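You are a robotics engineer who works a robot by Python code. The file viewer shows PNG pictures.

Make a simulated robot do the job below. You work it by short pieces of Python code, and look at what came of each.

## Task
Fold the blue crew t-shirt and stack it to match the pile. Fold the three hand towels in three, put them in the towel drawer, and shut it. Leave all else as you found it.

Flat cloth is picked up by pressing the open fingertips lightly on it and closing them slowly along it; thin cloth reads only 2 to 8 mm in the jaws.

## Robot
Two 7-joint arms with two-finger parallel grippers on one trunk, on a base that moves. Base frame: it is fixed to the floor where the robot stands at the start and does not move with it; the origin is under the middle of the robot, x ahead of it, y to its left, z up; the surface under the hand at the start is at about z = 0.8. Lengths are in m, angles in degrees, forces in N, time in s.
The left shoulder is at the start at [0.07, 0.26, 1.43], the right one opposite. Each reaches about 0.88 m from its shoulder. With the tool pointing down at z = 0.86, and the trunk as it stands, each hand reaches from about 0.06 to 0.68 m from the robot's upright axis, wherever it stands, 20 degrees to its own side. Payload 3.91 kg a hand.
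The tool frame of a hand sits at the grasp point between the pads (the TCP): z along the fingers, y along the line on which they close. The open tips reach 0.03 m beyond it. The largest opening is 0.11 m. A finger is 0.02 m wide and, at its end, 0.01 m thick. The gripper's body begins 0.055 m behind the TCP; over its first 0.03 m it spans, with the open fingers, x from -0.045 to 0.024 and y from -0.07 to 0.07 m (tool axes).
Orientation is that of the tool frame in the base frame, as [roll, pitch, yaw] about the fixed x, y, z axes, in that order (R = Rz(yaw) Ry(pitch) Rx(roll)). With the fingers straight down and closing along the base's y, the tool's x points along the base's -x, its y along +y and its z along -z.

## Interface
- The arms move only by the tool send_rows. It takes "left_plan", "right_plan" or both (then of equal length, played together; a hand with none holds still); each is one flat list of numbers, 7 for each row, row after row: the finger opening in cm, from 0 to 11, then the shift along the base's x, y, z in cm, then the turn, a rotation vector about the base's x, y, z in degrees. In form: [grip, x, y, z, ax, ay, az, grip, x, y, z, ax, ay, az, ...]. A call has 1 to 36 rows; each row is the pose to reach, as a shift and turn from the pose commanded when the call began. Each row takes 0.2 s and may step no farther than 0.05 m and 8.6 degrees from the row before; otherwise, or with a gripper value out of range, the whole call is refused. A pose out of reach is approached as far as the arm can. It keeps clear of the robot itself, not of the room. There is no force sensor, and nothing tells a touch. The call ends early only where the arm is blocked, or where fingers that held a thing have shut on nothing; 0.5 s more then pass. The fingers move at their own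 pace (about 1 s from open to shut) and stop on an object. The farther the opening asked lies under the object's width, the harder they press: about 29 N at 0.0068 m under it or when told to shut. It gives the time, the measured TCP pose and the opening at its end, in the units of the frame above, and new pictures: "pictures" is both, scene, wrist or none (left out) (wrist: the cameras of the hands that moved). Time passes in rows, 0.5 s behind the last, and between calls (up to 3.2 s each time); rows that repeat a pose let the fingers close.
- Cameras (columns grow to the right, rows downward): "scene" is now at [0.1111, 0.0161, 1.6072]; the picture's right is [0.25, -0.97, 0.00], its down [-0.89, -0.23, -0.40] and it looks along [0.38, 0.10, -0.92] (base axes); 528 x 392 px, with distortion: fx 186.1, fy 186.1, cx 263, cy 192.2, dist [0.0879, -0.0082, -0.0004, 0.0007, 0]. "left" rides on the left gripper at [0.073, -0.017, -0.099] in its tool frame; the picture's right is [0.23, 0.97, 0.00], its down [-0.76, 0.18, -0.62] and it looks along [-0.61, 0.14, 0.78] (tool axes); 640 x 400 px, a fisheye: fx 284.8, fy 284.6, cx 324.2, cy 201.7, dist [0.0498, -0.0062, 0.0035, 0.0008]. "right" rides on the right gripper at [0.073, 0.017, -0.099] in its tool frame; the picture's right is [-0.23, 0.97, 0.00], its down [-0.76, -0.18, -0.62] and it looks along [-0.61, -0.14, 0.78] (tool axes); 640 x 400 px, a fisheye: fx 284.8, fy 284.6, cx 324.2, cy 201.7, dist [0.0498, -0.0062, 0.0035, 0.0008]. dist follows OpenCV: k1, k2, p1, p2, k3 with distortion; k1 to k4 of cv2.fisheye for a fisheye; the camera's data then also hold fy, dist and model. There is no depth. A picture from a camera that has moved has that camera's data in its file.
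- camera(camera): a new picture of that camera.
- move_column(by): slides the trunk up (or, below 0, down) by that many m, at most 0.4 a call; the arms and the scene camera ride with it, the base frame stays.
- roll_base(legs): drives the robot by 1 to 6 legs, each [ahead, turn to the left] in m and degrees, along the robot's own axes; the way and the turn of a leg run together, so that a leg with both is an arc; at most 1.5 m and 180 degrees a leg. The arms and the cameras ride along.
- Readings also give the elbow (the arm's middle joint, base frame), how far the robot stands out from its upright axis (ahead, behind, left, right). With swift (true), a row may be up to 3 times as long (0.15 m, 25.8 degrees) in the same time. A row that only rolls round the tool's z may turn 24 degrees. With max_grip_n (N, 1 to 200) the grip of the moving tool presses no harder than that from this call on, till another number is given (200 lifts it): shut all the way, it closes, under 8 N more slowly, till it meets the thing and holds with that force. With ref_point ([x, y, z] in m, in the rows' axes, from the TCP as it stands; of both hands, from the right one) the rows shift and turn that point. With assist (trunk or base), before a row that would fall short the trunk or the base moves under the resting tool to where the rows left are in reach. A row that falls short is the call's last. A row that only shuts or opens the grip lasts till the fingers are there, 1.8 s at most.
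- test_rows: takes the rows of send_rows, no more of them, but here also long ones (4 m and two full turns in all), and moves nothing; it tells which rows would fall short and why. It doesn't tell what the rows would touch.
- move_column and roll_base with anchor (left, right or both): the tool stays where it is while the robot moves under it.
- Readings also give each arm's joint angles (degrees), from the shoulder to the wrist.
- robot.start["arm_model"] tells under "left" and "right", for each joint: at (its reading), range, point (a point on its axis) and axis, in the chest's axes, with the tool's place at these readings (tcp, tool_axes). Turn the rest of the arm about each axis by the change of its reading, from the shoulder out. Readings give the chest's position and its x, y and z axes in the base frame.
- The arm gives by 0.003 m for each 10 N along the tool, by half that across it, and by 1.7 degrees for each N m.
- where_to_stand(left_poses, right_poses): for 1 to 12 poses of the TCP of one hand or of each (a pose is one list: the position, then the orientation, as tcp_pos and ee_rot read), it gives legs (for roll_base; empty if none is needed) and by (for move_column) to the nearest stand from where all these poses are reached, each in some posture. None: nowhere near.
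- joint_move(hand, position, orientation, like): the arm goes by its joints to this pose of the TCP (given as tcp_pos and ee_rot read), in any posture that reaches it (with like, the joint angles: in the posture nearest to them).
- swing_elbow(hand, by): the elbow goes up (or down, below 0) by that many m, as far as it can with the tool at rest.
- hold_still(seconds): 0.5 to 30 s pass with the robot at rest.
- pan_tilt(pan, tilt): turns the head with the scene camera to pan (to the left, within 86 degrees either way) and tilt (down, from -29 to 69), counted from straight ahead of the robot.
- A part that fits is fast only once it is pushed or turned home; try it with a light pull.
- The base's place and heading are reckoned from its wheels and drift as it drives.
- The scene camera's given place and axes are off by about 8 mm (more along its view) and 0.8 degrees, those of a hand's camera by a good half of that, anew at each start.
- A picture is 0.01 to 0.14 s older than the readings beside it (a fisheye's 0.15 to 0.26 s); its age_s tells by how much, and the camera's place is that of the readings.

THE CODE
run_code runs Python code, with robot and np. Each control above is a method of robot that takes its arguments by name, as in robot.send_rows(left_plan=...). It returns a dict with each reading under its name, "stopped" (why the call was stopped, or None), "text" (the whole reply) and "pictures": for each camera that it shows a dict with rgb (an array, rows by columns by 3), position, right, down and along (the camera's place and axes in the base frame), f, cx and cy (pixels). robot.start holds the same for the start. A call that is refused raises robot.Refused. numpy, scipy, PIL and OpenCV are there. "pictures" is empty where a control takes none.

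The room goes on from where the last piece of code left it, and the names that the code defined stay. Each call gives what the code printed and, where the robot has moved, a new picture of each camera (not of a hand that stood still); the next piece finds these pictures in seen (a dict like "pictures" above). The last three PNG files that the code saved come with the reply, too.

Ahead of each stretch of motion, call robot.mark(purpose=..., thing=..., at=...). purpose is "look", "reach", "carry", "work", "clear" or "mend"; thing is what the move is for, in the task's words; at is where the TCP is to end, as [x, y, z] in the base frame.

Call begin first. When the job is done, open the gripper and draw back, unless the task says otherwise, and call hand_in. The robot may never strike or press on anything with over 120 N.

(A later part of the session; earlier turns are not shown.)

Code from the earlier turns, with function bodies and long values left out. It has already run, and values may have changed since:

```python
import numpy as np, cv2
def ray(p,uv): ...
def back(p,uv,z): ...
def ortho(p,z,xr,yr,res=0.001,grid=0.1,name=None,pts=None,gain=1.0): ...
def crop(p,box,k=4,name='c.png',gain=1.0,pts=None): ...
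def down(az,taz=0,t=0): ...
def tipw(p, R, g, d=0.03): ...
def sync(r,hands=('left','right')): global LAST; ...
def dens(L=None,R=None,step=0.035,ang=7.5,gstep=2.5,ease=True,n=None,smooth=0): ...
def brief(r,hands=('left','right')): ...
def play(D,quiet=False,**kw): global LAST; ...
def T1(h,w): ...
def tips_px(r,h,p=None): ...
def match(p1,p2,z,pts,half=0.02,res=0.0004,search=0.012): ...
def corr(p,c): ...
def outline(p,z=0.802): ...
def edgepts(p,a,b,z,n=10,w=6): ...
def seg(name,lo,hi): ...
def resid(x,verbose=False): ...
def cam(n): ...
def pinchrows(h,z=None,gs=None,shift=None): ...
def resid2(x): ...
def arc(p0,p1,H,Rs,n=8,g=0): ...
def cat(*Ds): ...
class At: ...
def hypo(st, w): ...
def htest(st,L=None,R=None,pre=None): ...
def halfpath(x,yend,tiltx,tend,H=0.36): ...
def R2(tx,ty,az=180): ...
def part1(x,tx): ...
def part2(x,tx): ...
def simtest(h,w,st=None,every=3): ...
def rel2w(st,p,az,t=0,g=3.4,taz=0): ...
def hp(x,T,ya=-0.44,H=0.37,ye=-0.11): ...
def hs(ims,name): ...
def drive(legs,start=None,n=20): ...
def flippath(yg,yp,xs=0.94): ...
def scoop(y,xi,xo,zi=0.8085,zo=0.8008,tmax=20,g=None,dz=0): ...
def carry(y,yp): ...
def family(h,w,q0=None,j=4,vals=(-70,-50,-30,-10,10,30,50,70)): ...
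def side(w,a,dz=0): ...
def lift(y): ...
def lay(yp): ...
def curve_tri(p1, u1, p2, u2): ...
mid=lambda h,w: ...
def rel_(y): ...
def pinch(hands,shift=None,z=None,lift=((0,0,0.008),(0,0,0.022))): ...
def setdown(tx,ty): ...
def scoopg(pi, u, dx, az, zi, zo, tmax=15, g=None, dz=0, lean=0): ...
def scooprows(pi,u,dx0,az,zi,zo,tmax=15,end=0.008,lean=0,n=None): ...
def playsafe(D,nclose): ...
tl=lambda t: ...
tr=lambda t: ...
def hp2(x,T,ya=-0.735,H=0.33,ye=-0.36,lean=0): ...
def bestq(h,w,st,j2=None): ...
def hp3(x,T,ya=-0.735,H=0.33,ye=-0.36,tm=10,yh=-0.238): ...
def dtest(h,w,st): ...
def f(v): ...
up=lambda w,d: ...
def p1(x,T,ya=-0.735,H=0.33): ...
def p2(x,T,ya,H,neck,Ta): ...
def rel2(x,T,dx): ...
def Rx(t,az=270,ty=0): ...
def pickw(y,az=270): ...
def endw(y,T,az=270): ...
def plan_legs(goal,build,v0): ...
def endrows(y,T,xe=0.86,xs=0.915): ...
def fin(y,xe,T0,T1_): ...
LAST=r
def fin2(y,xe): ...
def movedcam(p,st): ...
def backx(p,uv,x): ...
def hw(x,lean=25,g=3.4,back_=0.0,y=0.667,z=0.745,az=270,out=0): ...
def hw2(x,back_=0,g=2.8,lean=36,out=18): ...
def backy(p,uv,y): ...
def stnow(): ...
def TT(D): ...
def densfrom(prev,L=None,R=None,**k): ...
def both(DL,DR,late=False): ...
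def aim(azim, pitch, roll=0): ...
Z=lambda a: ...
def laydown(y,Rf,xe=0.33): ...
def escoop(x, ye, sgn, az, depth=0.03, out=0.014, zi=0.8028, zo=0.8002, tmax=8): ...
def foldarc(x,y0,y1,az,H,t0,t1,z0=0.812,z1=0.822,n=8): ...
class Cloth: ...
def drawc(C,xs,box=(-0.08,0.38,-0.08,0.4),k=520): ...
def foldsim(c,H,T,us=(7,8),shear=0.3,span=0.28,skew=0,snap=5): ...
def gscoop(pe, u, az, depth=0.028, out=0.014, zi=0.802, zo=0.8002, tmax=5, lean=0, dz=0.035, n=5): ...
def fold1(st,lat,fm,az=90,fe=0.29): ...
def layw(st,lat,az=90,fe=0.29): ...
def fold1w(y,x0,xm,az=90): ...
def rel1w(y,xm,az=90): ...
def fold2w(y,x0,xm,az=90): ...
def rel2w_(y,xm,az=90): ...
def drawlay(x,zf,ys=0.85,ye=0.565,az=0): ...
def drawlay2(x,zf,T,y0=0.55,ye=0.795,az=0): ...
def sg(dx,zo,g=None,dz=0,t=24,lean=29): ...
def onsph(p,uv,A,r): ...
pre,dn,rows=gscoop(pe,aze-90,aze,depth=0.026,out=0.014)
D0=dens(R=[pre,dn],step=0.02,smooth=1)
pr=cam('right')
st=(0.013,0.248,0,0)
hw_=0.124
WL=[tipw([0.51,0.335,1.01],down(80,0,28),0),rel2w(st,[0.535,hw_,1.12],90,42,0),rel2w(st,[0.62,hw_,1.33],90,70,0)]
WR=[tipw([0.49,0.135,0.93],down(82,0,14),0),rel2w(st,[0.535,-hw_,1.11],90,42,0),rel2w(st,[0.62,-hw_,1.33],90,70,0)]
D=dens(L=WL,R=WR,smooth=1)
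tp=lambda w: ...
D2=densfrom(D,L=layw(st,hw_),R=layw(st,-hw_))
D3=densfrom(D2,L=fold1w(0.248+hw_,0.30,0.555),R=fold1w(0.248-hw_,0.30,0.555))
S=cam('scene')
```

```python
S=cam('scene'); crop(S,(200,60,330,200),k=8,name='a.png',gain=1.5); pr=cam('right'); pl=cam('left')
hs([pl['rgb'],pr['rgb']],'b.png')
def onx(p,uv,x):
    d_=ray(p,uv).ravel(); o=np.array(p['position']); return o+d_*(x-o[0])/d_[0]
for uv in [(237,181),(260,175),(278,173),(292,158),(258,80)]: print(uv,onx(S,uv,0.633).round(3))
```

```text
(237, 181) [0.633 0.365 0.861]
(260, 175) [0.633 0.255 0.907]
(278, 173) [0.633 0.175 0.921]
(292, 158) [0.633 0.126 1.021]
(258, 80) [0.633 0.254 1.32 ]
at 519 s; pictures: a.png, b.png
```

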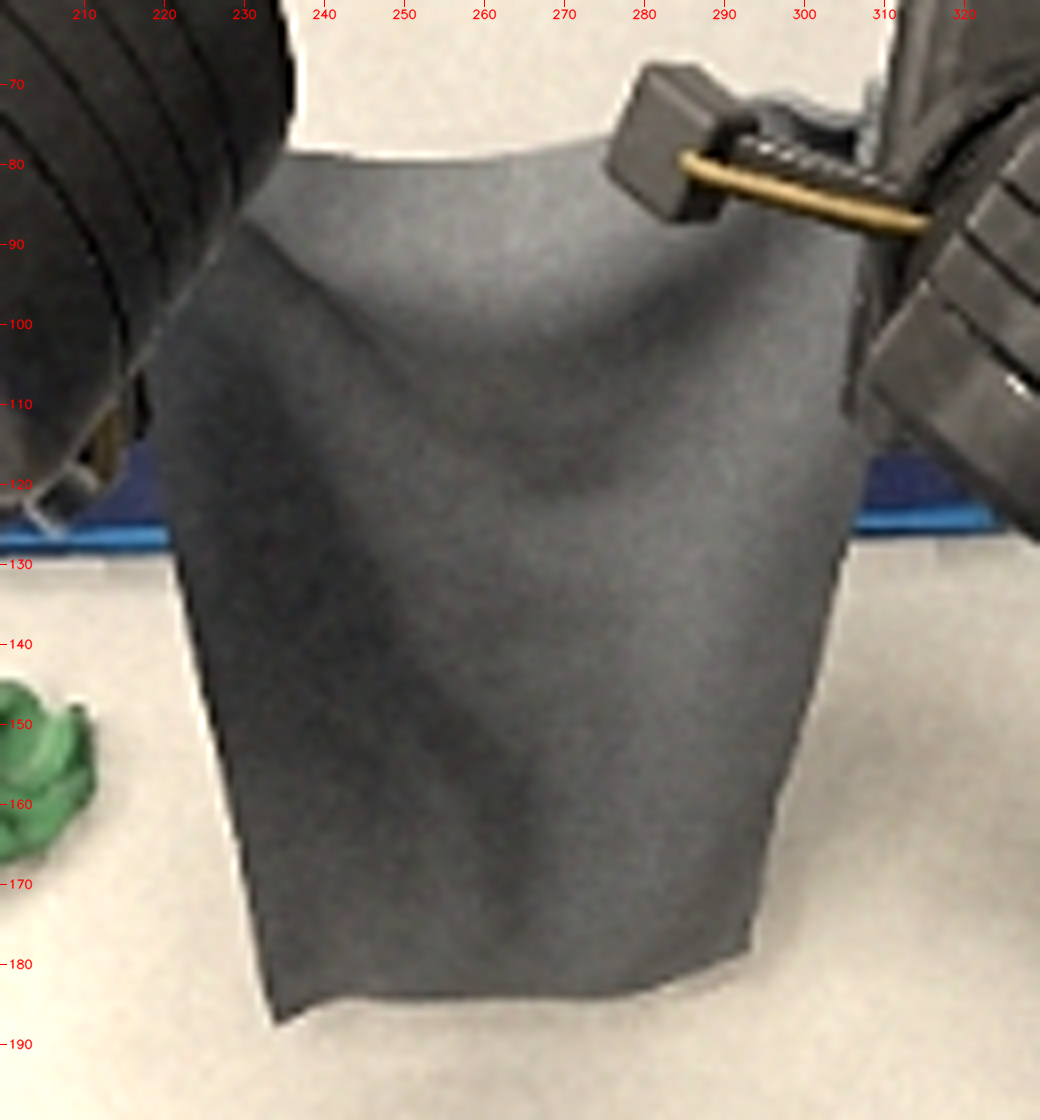

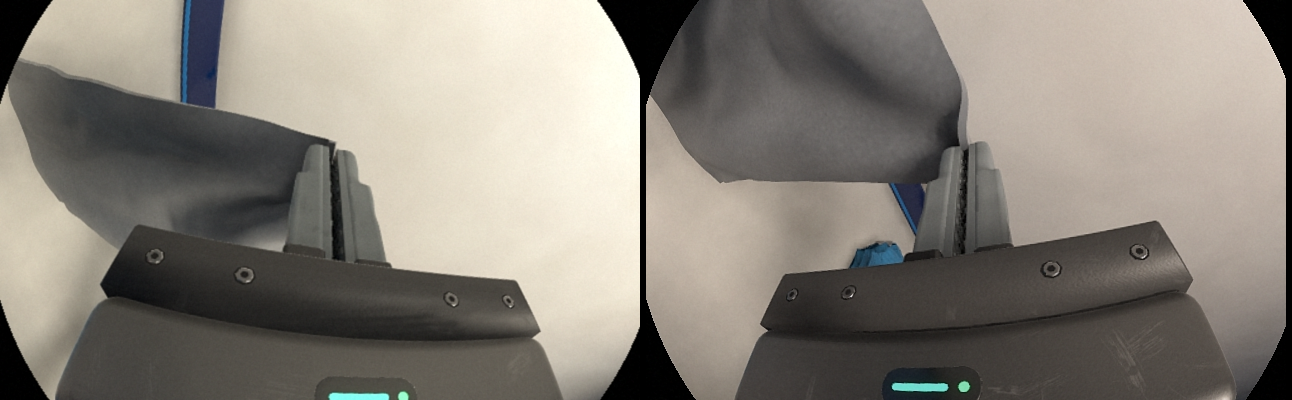

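```python
hw_=0.127
WL=layw(st,hw_); WR=layw(st,-hw_)
D=dens(L=WL,R=WR); s=TT(D); print(len(D['left']),s)
if 'every row' in s:
    robot.mark(purpose='work',thing='grey hand towel: lay it out flat',at=WL[-1][0].round(3).tolist())
    r=play(D)
    S=cam('scene'); ortho(S,0.803,(0.2,0.9),(-0.05,0.55),res=0.0007,grid=0.05,name='a.png',gain=1.4)
```

```text
25 every row is in reach
left tcp [0.2955, 0.3743, 0.8918] err_mm [-0.2 -0.7  0.7] rot [165.8, 0.1, 90.2] aerr 0.3 open 0.0026 j [64.8, 3.4, -135.2, 116.4, -66.1, -55.3, 118.6] elb [0.422, 0.502, 1.247]
right tcp [0.2956, 0.1212, 0.8918] err_mm [-0.1  0.2  0.7] rot [165.7, 0.1, 90.0] aerr 0.3 open 0.0026 j [0.5, 25.1, -60.4, 117.7, 4.8, -89.1, 147.7] elb [0.096, -0.15, 1.074]
t 526.1 stopped None base [0.013, 0.2479, -0.9] chest z 1.4282
at 526 s; pictures: scene, right, left, a.png
```

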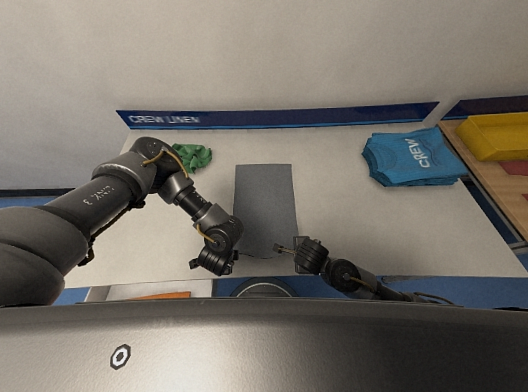

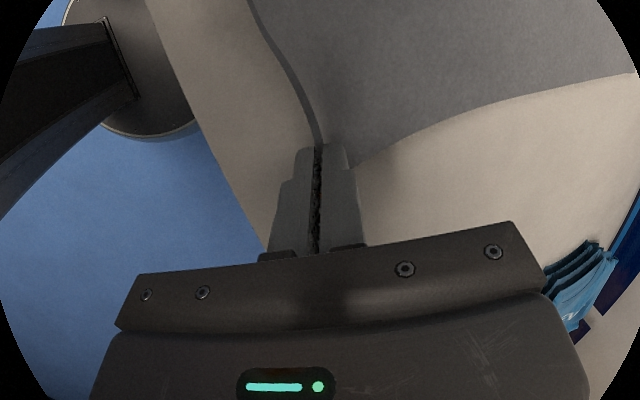

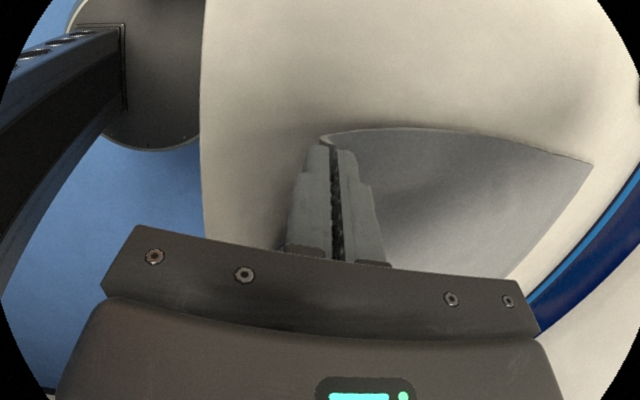

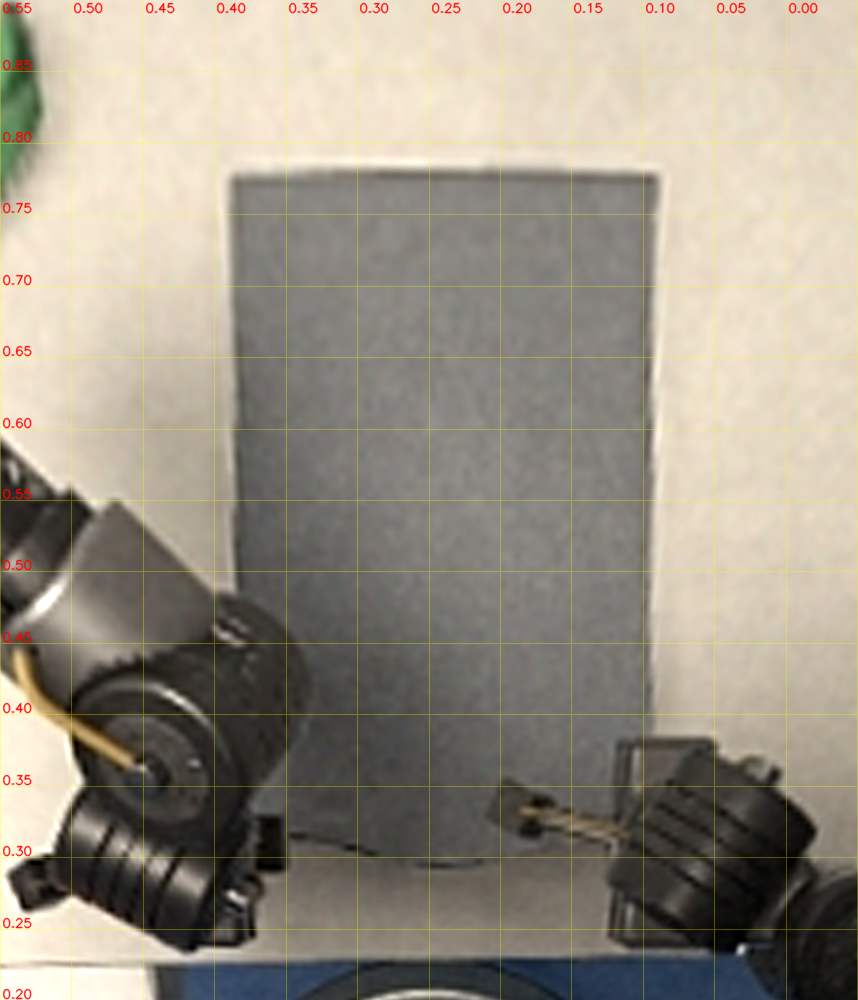

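```python
xf=0.779; xm=0.586
DF=dens(L=fold1w(0.374,0.303,xm),R=fold1w(0.113,0.303,xm),smooth=1)
DRl=densfrom(DF,L=rel1w(0.374,xm),R=rel1w(0.113,xm),step=0.02,gstep=1.2)
D=cat(DF,DRl); s=TT(D); print(len(DF['left']),len(D['left']),s)
if 'every row' in s:
    robot.mark(purpose='work',thing='grey hand towel: first fold',at=[xm,0.374,0.845])
    r=play(DF)
    S=cam('scene'); ortho(S,0.806,(0.35,0.85),(0.0,0.5),res=0.0006,grid=0.05,name='a.png',gain=1.4)
```

```text
11 17 every row is in reach
left tcp [0.588, 0.373, 0.8462] err_mm [-0.6 -1.   1.3] rot [-174.9, 0.1, 89.9] aerr 0.2 open 0.0026 j [63.1, -8.4, -134.9, 21.0, -50.8, 26.6, 48.6] elb [0.408, 0.425, 1.24]
right tcp [0.5881, 0.1129, 0.8458] err_mm [-0.5 -0.1  0.9] rot [-174.9, -0.3, 90.0] aerr 0.3 open 0.0026 j [34.9, -9.4, -9.9, 40.1, 3.6, -80.9, 99.1] elb [0.319, 0.05, 1.14]
t 529.3 stopped None base [0.0131, 0.2479, -0.9] chest z 1.428
at 529 s; pictures: scene, right, left, a.png
```

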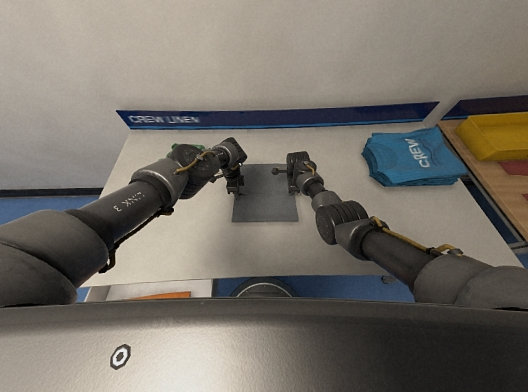

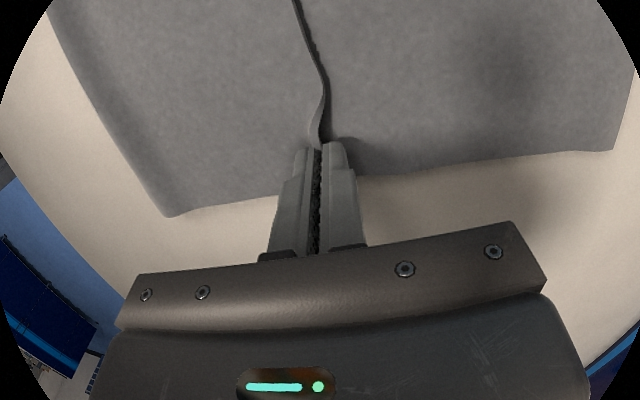

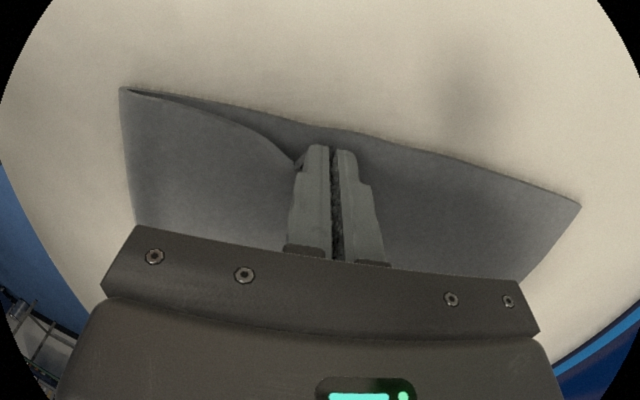

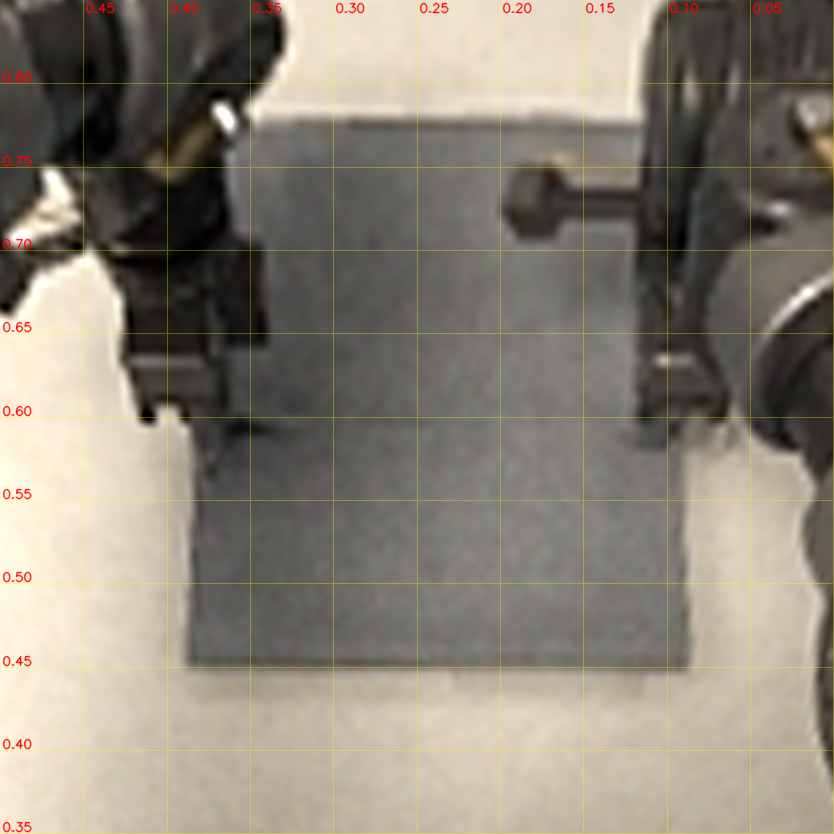

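```python
def rel1b(y,xm): return [tipw([xm+0.002,y,0.812],Rx(-5,90),2.0),tipw([xm+0.026,y,0.814],Rx(-2,90),2.6),tipw([xm+0.02,y,0.835],Rx(0,90),3.6),tipw([xm-0.005,y,0.852],Rx(0,90),4.2)]
DRl=dens(L=rel1b(0.374,xm),R=rel1b(0.113,xm),step=0.02,gstep=1.2); s=TT(DRl); print(s,len(DRl['left']))
if 'every row' in s:
    robot.mark(purpose='clear',thing='grey hand towel',at=[xm,0.374,0.88])
    r=play(DRl)
    S=cam('scene'); ortho(S,0.806,(0.35,0.85),(0.0,0.5),res=0.0006,grid=0.05,name='a.png',gain=1.4)
    robot.mark(purpose='reach',thing='far corners of the grey hand towel',at=[0.77,0.372,0.88])
    r=robot.roll_base(legs=[[0.19,0.9]]); sync(r); brief(r)
    pl=cam('left'); pr=cam('right'); S=cam('scene'); hs([pl['rgb'],pr['rgb']],'b.png')
```

```text
every row is in reach 7
left tcp [0.5812, 0.3735, 0.8823] err_mm [ 0.2 -0.5  0.3] rot [179.9, 0.2, 90.2] aerr 0.3 open 0.043 j [70.3, 4.5, -119.6, 52.3, -53.5, 1.9, 54.8] elb [0.441, 0.504, 1.286]
right tcp [0.5804, 0.1128, 0.8816] err_mm [-0.6 -0.2 -0.4] rot [-179.9, -0.2, 90.0] aerr 0.2 open 0.0429 j [27.5, -7.7, -13.6, 60.2, 5.9, -88.7, 98.8] elb [0.28, 0.041, 1.11]
t 531.4 stopped None base [0.0131, 0.2479, -0.9] chest z 1.4283
left tcp [0.7676, 0.3834, 0.8813] err_mm [0. 0. 0.] rot [180.0, 0.2, 91.3] aerr 0.0 open 0.043 j [70.3, 4.6, -119.6, 52.4, -53.5, 1.9, 54.8] elb [0.624, 0.512, 1.286]
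right tcp [0.7723, 0.1227, 0.8812] err_mm [0. 0. 0.] rot [-179.8, -0.2, 91.1] aerr 0.0 open 0.0429 j [27.5, -7.7, -13.7, 60.3, 5.9, -88.8, 98.8] elb [0.472, 0.0459, 1.11]
t 533.4 stopped None base [0.2026, 0.2475, 0.1] chest z 1.4283
at 533 s; pictures: scene, right, left, a.png, b.png
```

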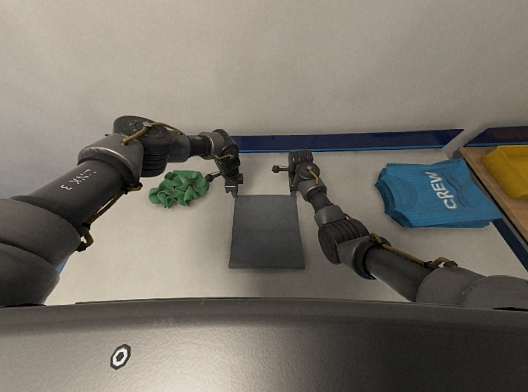

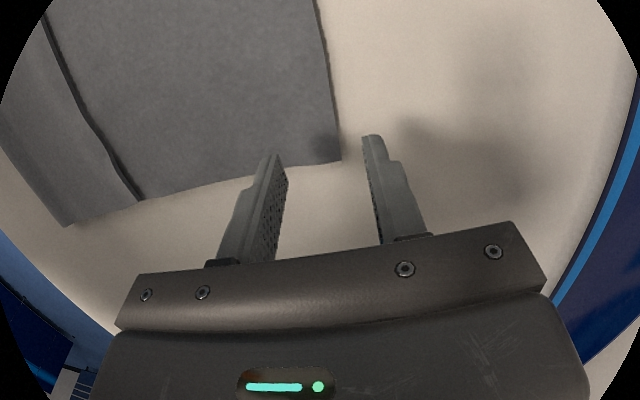

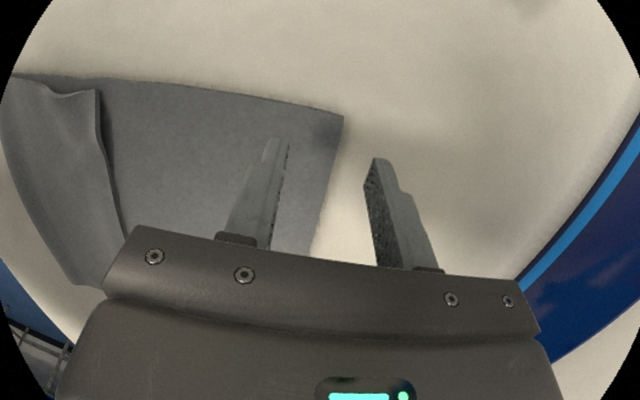

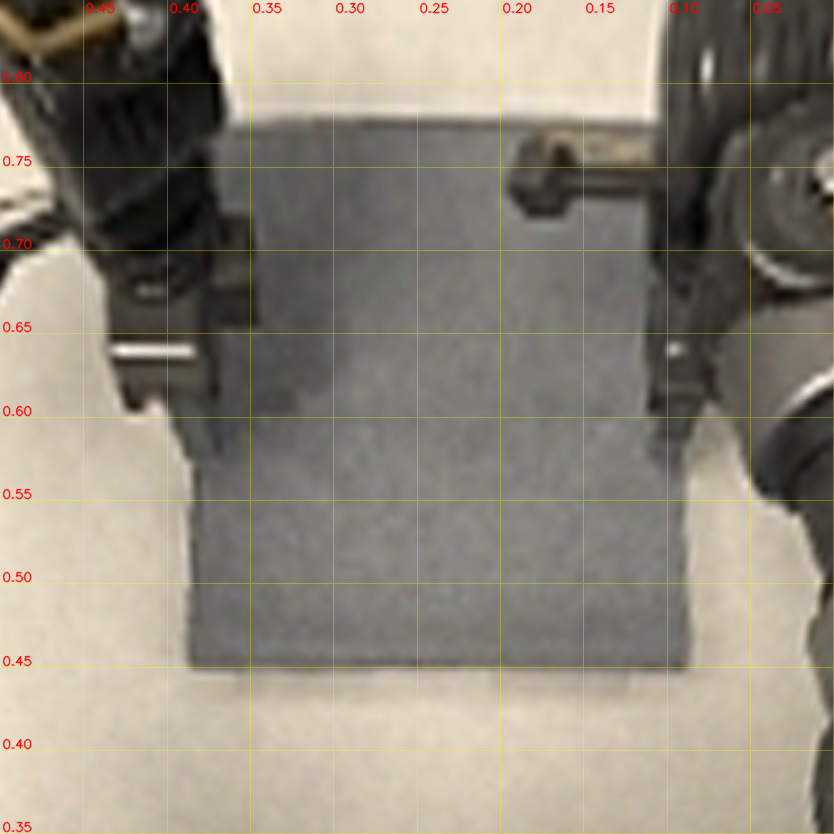

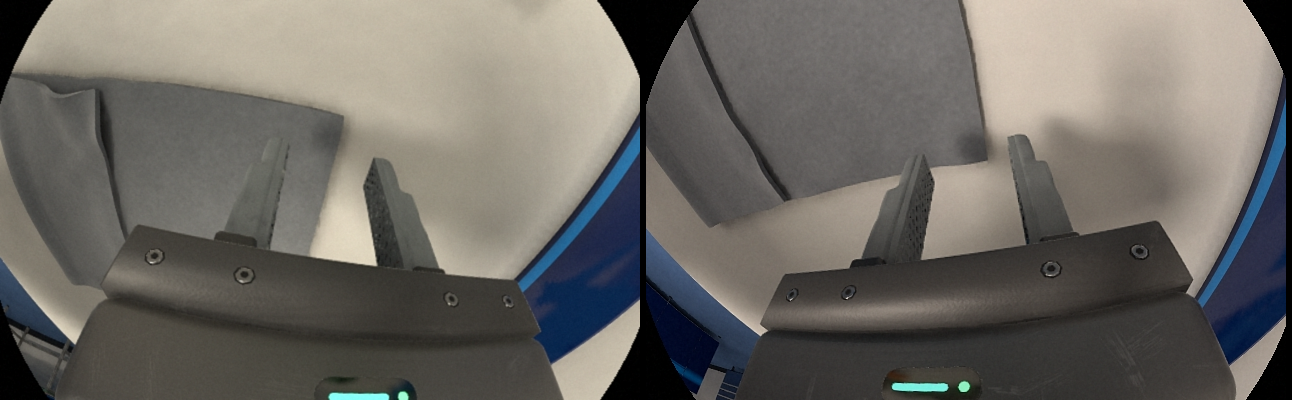

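```python
pl=cam('left'); pr=cam('right'); S=cam('scene')
ortho(S,0.806,(0.38,0.85),(0.0,0.5),res=0.0006,grid=0.05,name='a.png',gain=1.4)
crop(pl,(0,50,200,300),k=4,name='b.png',gain=1.4)
print('L corner',back(pl,(343.5,116),0.803).round(4),back(pl,(312,250),0.803).round(4),'flap',back(pl,(97,89),0.815).round(4),back(pl,(122,230),0.807).round(4))
print('R corner',back(pr,(340.5,161),0.803).round(4),back(pr,(317,5),0.803).round(4),'flap',back(pr,(140,201),0.807).round(4),'hinge',back(pr,(66,227),0.806).round(4))
```

```text
L corner [0.7762 0.3932 0.803 ] [0.7856 0.2612 0.803 ] flap [0.6025 0.3859 0.815 ] [0.5917 0.2355 0.807 ]
R corner [0.7779 0.0928 0.803 ] [0.7844 0.2002 0.803 ] flap [0.5933 0.0947 0.807 ] hinge [0.4455 0.0827 0.806 ]
at 533 s; pictures: a.png, b.png
```

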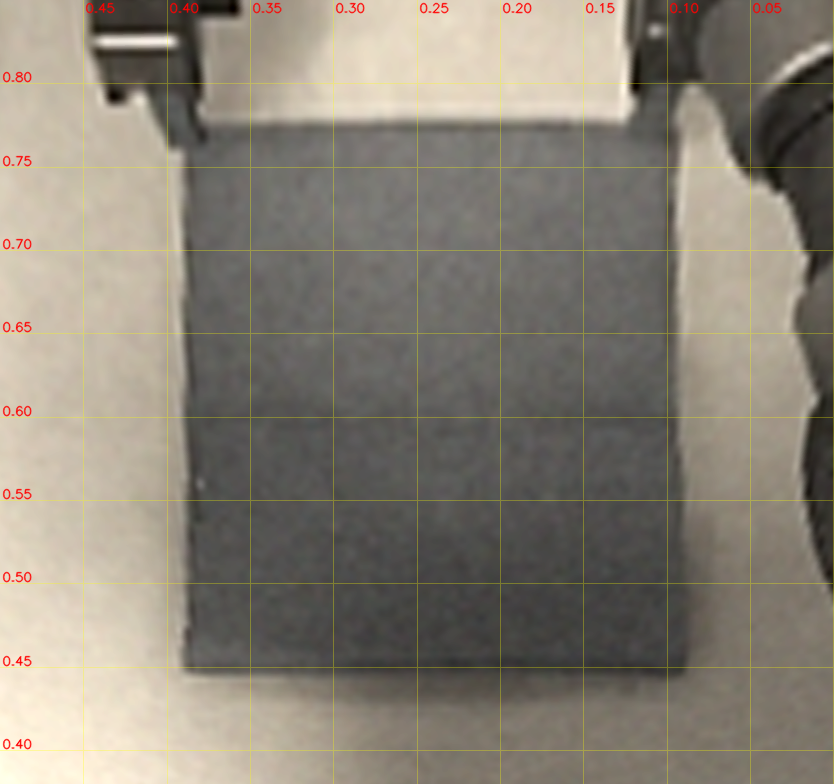

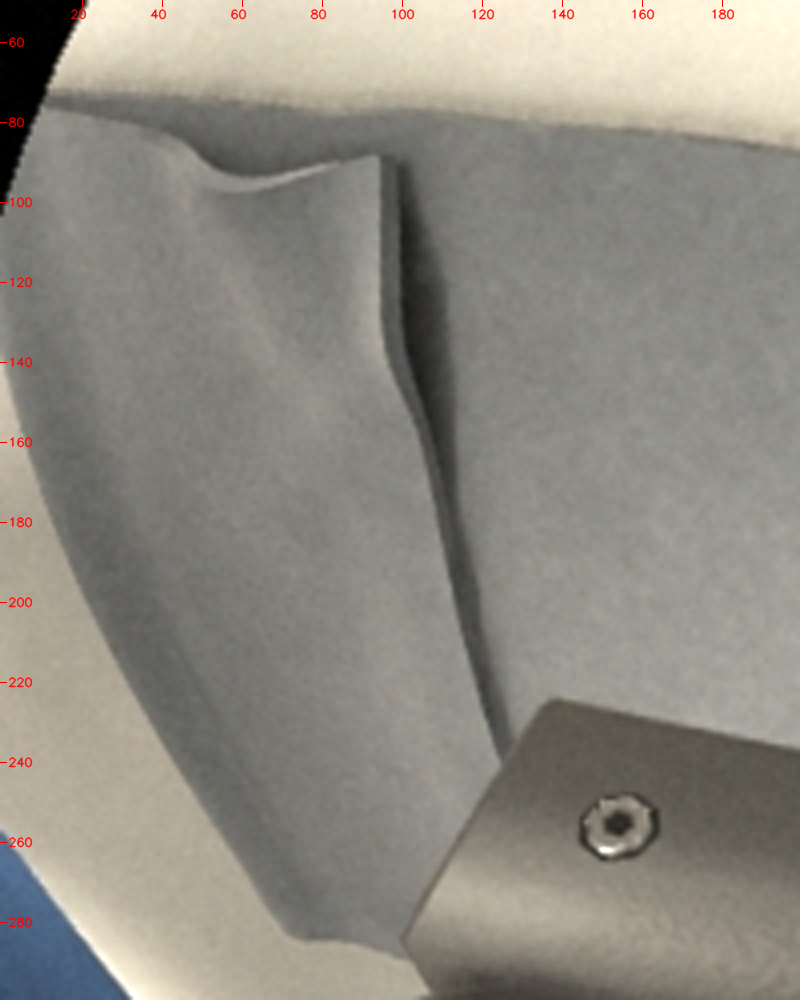

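```python
yl,yr=0.373,0.113
preL,dnL,rowsL=gscoop((0.7775,yl),0,90); preR,dnR,rowsR=gscoop((0.779,yr),0,90)
D0=dens(L=[preL,dnL],R=[preR,dnR],step=0.02,smooth=1)
lift=lambda rows:[up(rows[-1],(0,0,0.008)),up(rows[-1],(-0.004,0,0.022))]
D=cat(D0,{'left':rowsL+lift(rowsL),'right':rowsR+lift(rowsR)}); s=TT(D); print(s)
xm=0.468
DF=densfrom(D,L=fold2w(yl-0.001,0.755,xm),R=fold2w(yr-0.001,0.755,xm),smooth=1)
DRl=densfrom(DF,L=rel2w_(yl-0.001,xm),R=rel2w_(yr-0.001,xm),step=0.02,gstep=1.2)
s2=TT(cat(D,DF,DRl)); print(s2)
if 'every row' in s:
    robot.mark(purpose='reach',thing='far corners of the grey hand towel',at=rowsL[-1][0].round(3).tolist())
    r=playsafe(D,len(D0['left'])+len(rowsL))
```

```text
every row is in reach
every row is in reach
left tcp [0.7496, 0.3724, 0.8538] err_mm [-1.  -0.6  1.1] rot [-175.1, 0.1, 90.0] aerr 0.1 open 0.0026 j [65.6, -0.7, -119.7, 39.9, -55.9, 8.1, 48.2] elb [0.61, 0.477, 1.258]
right tcp [0.7503, 0.1129, 0.8539] err_mm [-1.8 -0.1  1.2] rot [-175.0, 0.2, 89.8] aerr 0.3 open 0.0037 j [27.2, -7.8, -12.2, 55.4, 7.2, -88.3, 97.6] elb [0.47, 0.046, 1.109]
t 537.1 stopped None base [0.2024, 0.2475, 0.1] chest z 1.4283
at 537 s; pictures: scene, right, left
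```

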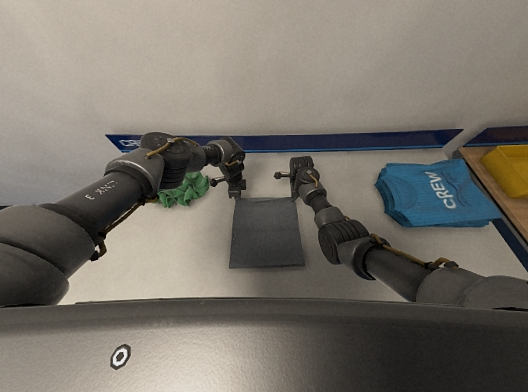

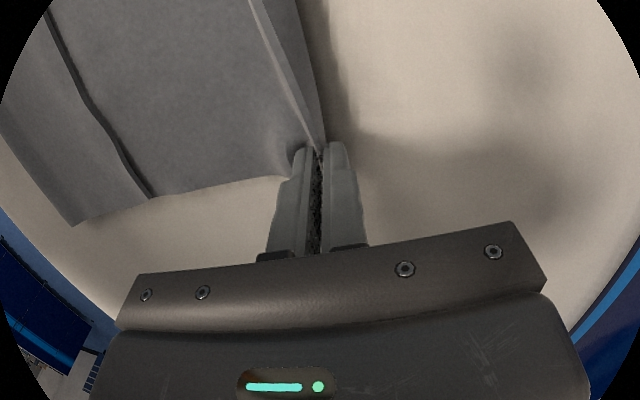

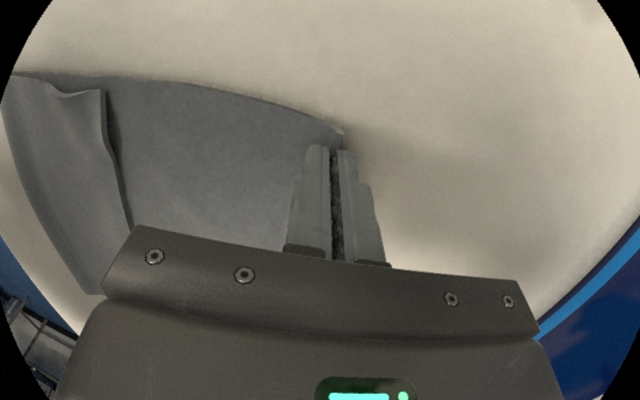

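```python
pl=cam('left'); pr=cam('right')
hs([pl['rgb'][90:220,270:400].repeat(4,0).repeat(4,1),pr['rgb'][90:220,260:390].repeat(4,0).repeat(4,1)],'b.png')
xmL,xmR=0.464,0.468
DF=dens(L=fold2w(yl-0.001,0.755,xmL),R=fold2w(yr-0.001,0.755,xmR),smooth=1)
s=TT(DF); print(s)
if 'every row' in s:
    robot.mark(purpose='work',thing='grey hand towel: second fold',at=[xmL,yl,0.85])
    r=play(DF)
    S=cam('scene'); ortho(S,0.81,(0.38,0.75),(0.0,0.5),res=0.0006,grid=0.05,name='a.png',gain=1.4)
```

```text
every row is in reach
left tcp [0.4564, 0.3716, 0.8542] err_mm [-1.4 -0.4  1.9] rot [168.0, 0.3, 90.0] aerr 0.3 open 0.0026 j [52.6, 11.3, -123.9, 109.9, -65.3, -60.0, 100.0] elb [0.56, 0.557, 1.186]
right tcp [0.4611, 0.1126, 0.8536] err_mm [-0.7  0.6  1.3] rot [168.1, -0.1, 89.7] aerr 0.3 open 0.0037 j [-3.2, 26.0, -61.3, 113.0, 12.2, -83.1, 142.8] elb [0.268, -0.154, 1.076]
t 540.5 stopped None base [0.2024, 0.2475, 0.1] chest z 1.4283
at 541 s; pictures: scene, right, left, b.png, a.png
```

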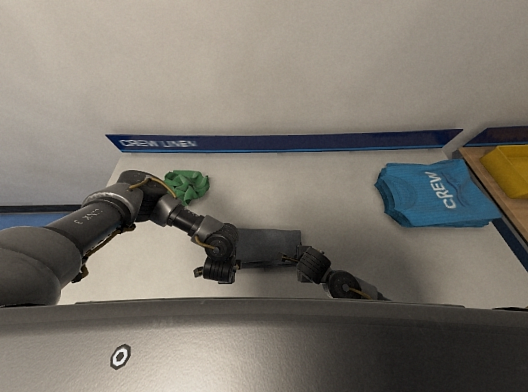

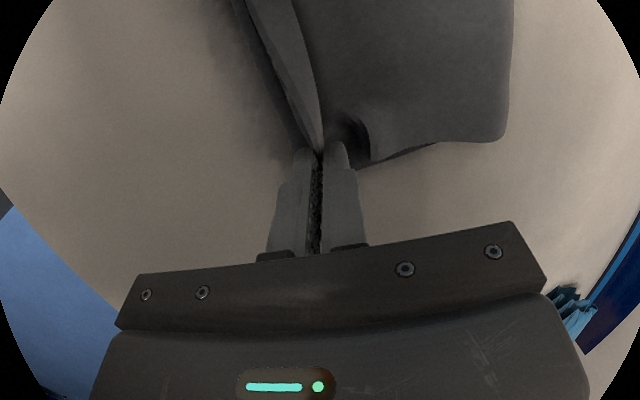

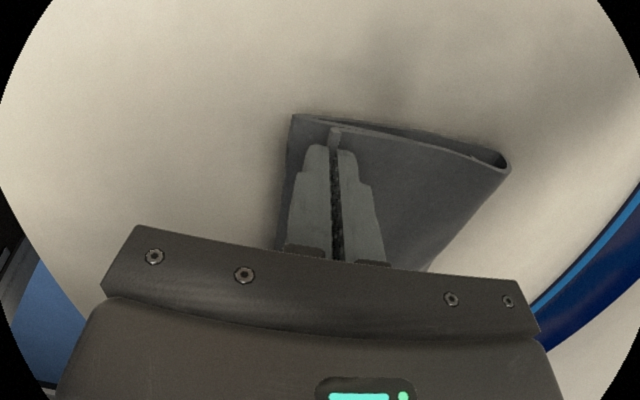

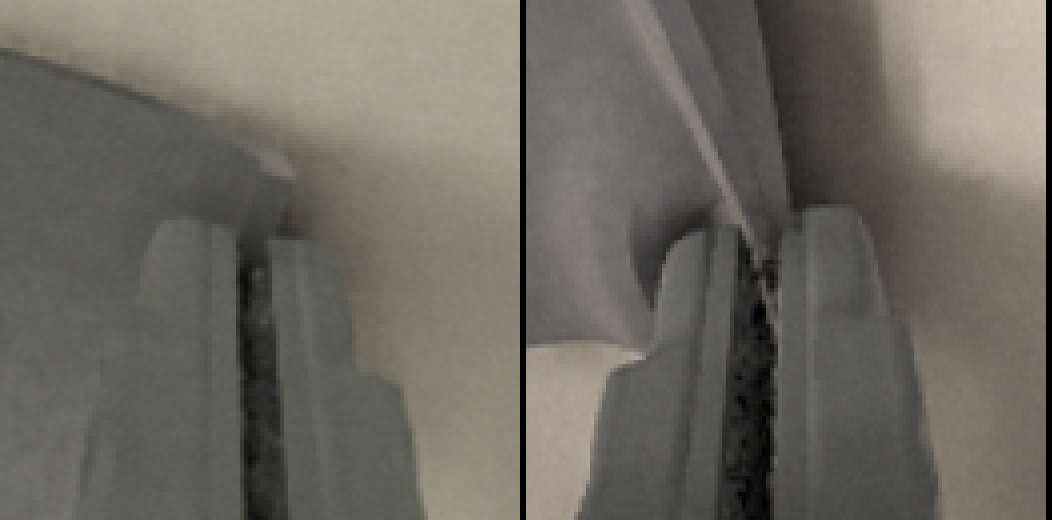

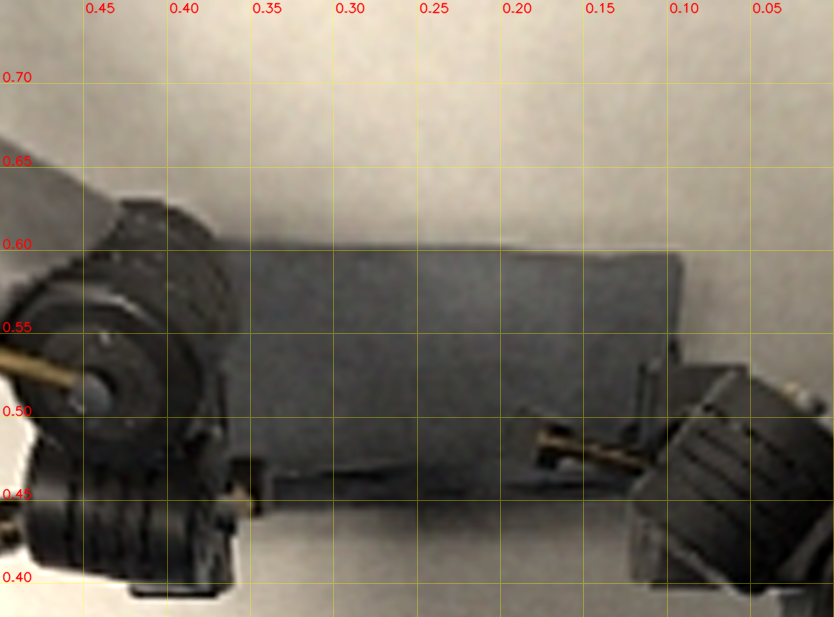

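```python
wl=rel2w_(yl-0.001,xmL)[:2]+[tipw([xmL-0.028,yl+0.003,0.85],Rx(11,85),3.2),tipw([0.50,0.385,0.875],down(40,0,5),5.0),tipw([0.525,0.378,0.865],down(0,270,8),5.9)]
wr=rel2w_(yr-0.001,xmR)[:2]+[tipw([xmR-0.032,yr-0.003,0.855],Rx(12,90),3.5),tipw([0.47,0.02,0.90],Rx(8,95),3.6)]
DA=dens(L=wl[:3],R=wr[:3],step=0.02,gstep=1.2)
DB=both(densfrom(DA,L=wl[3:],ang=8,smooth=1),densfrom(DA,R=wr[3:],step=0.025))
D=cat(DA,DB); s=TT(D); print(s,len(DA['left']),len(DB['left']))
if 'every row' in s:
    robot.mark(purpose='clear',thing='grey hand towel',at=wl[2][0].round(3).tolist())
    r=play(DA,quiet=True)
    robot.mark(purpose='reach',thing='end of the folded grey hand towel',at=wl[-1][0].round(3).tolist())
    r=play(DB)
    S=cam('scene'); pl=cam('left'); ortho(S,0.81,(0.38,0.75),(0.0,0.5),res=0.0006,grid=0.05,name='a.png',gain=1.4)
```

```text
every row is in reach 6 12
left tcp [0.5232, 0.3821, 0.8963] err_mm [-1.8 -0.1  1.6] rot [171.7, -0.2, 0.1] aerr 0.4 open 0.0598 j [67.4, 21.0, -124.9, 111.1, -45.3, -33.7, -9.7] elb [0.599, 0.62, 1.274]
right tcp [0.4652, 0.0204, 0.9304] err_mm [-0.6  0.4  0.7] rot [171.7, 0.7, 94.6] aerr 0.5 open 0.0358 j [-15.2, 27.0, -40.4, 129.7, 35.3, -95.7, 97.5] elb [0.205, -0.167, 1.089]
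t 545.9 stopped None base [0.2024, 0.2475, 0.1] chest z 1.4292
at 546 s; pictures: scene, right, left, a.png
```

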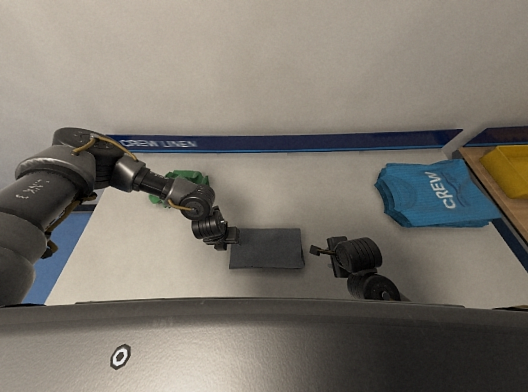

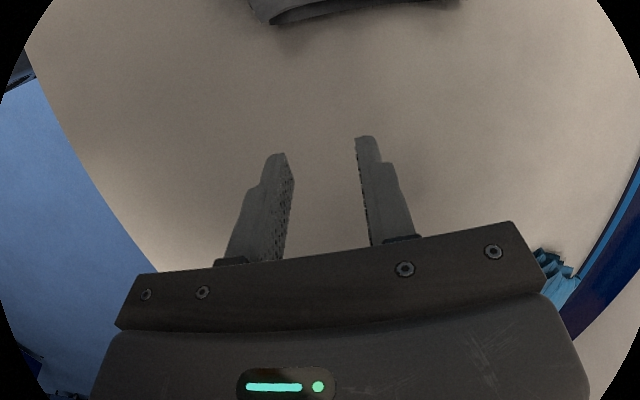

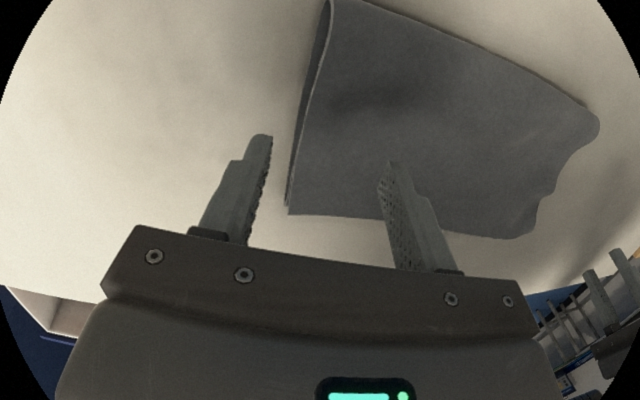

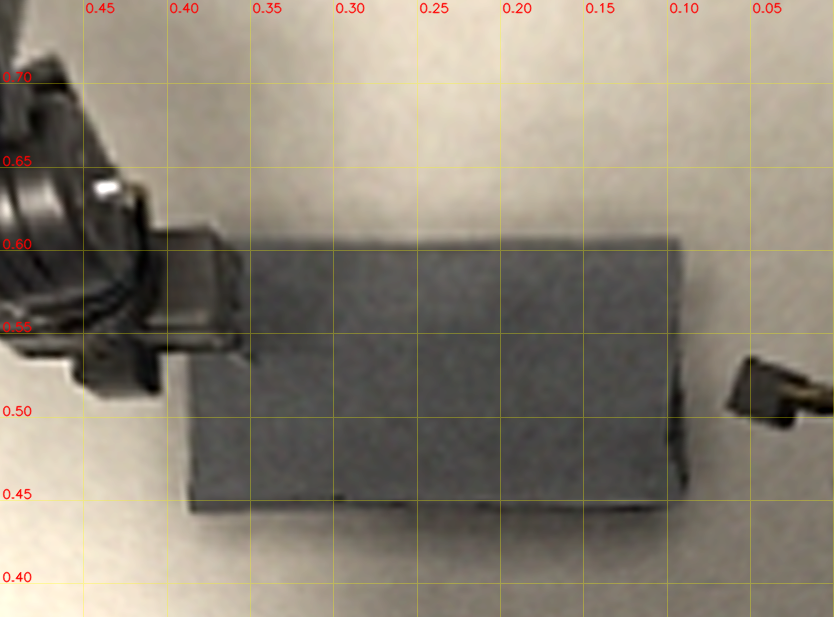

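```python
print([back(pl,uv,z).round(4) for uv,z in (((289,213),0.81),((305,100),0.812),((331,3),0.815),((286,190),0.803),((298,110),0.803),((318,25),0.803))])
pre,dn,rows=gscoop((0.526,0.391),90,0,depth=0.045,out=0.016,zi=0.808,tmax=14,n=6)
D0=dens(L=[pre,dn],step=0.022,smooth=1)
D=cat(D0,{'left':rows+[up(rows[-1],(0,0,0.008)),up(rows[-1],(0,0,0.022))]}); s=TT(D); print(s)
st=stnow(); print(st)
carry_=[tipw([0.53,0.39,0.92],down(-15,75,10),0),rel2w(st,[0.52,0.24,1.15],-50,42,0,40)]
DC=densfrom(D,L=carry_,smooth=1); print(TT(cat(D,DC)))
if 'every row' in s:
    r=playsafe(D,len(D0['left'])+len(rows))
    pl=cam('left'); crop(pl,(200,0,480,260),k=4,name='b.png',gain=1.4)
```

```text
[array([0.4362, 0.3818, 0.81  ]), array([0.5372, 0.388 , 0.812 ]), array([0.6012, 0.3866, 0.815 ]), array([0.4552, 0.3871, 0.803 ]), array([0.5261, 0.39  , 0.803 ]), array([0.586 , 0.3893, 0.803 ])]
every row is in reach
(0.2024, 0.2475, 0.1, -0.0007999999999999119)
every row is in reach
left tcp [0.5242, 0.3557, 0.8538] err_mm [-1.8 -0.1  1.5] rot [165.7, 0.2, 0.2] aerr 0.4 open 0.0114 j [59.4, 22.2, -121.2, 102.4, -35.9, -31.4, -23.3] elb [0.573, 0.627, 1.231]
t 549.6 stopped None base [0.2024, 0.2475, 0.1] chest z 1.4283
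at 550 s; pictures: scene, left, b.png
```

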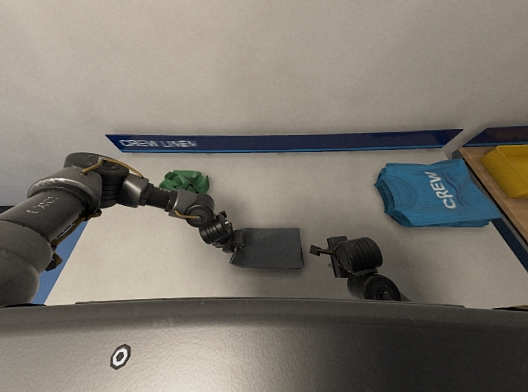

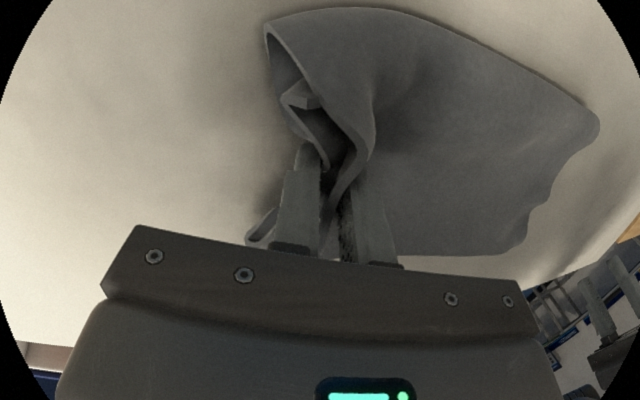

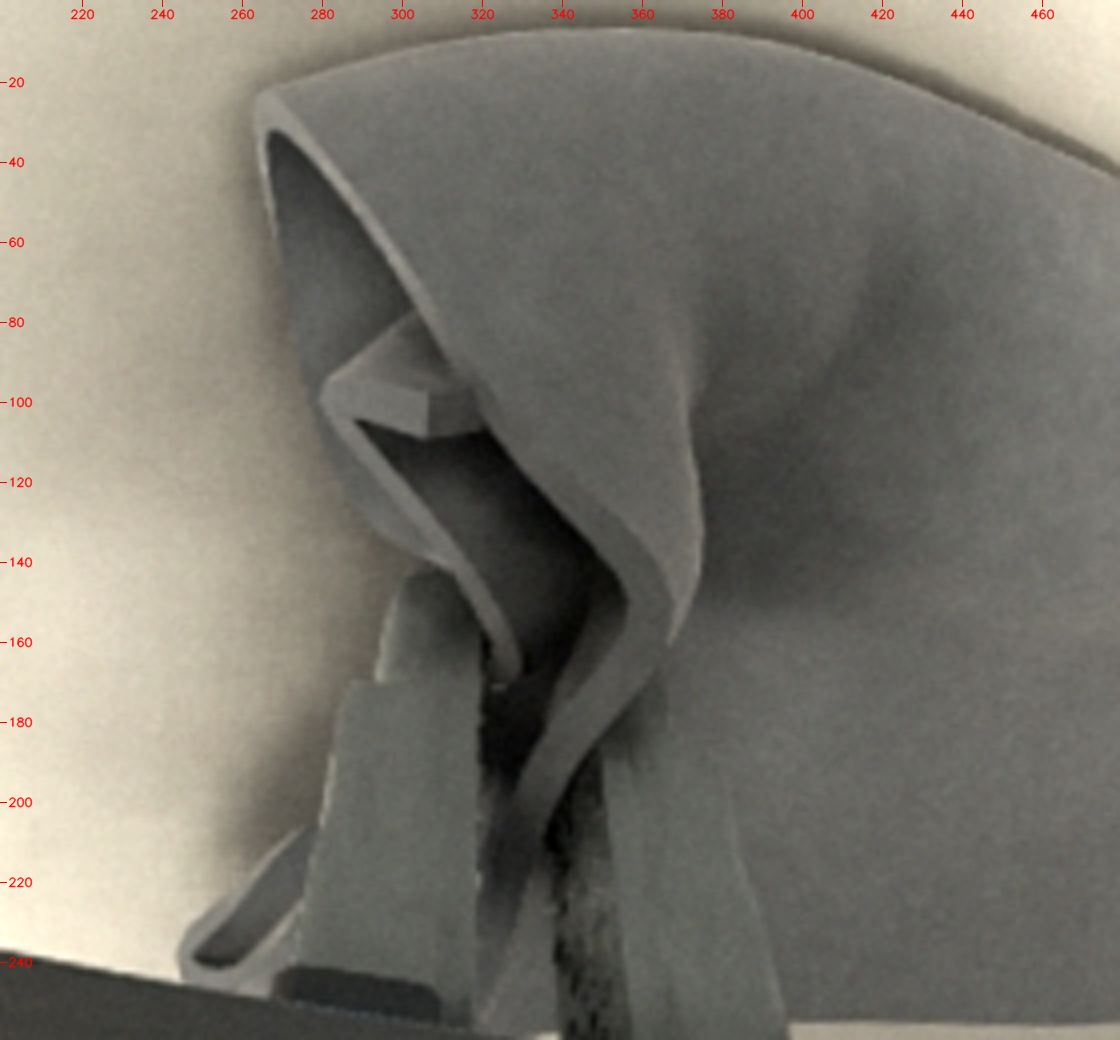

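```python
DC=dens(L=carry_,smooth=1); s=TT(DC); print(s)
drive([[-0.163,51]])
if 'every row' in s:
    robot.mark(purpose='carry',thing='folded grey hand towel',at=carry_[-1][0].round(3).tolist())
    r=play(DC)
    if LAST['left_opening']>0.007:
        robot.mark(purpose='carry',thing='folded grey hand towel',at=[0.19,0.73,1.17])
        r=robot.roll_base(legs=[[-0.163,51]]); sync(r); brief(r)
    S=cam('scene'); pl=cam('left'); crop(S,(100,100,330,310),k=5,name='a.png',gain=1.3)
```

```text
every row is in reach
end [ 0.06   0.179 51.1  ] mast max x 0.149 nearest leg 0.706
left tcp [0.7047, 0.4751, 1.1734] err_mm [-1.9 -0.4  1.1] rot [-138.0, 0.0, -50.1] aerr 0.2 open 0.0102 j [114.7, -1.4, -139.7, 124.8, -74.9, -20.4, -18.7] elb [0.625, 0.479, 1.565]
t 553.1 stopped None base [0.2024, 0.2475, 0.1] chest z 1.4287
left tcp [0.1823, 0.7158, 1.1729] err_mm [0. 0. 0.] rot [-137.8, 0.0, 3.0] aerr 0.0 open 0.0099 j [114.5, -1.7, -139.7, 124.7, -75.2, -20.3, -18.3] elb [0.131, 0.654, 1.564]
right tcp [0.3992, 0.2507, 0.9307] err_mm [0. 0. 0.] rot [171.8, 0.6, 147.9] aerr 0.0 open 0.0358 j [-15.2, 26.9, -40.3, 129.9, 35.5, -96.0, 96.7] elb [0.39, -0.07, 1.088]
t 556.0 stopped None base [0.0567, 0.1773, 53.1] chest z 1.4287
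at 556 s; pictures: scene, right, left, a.png
```

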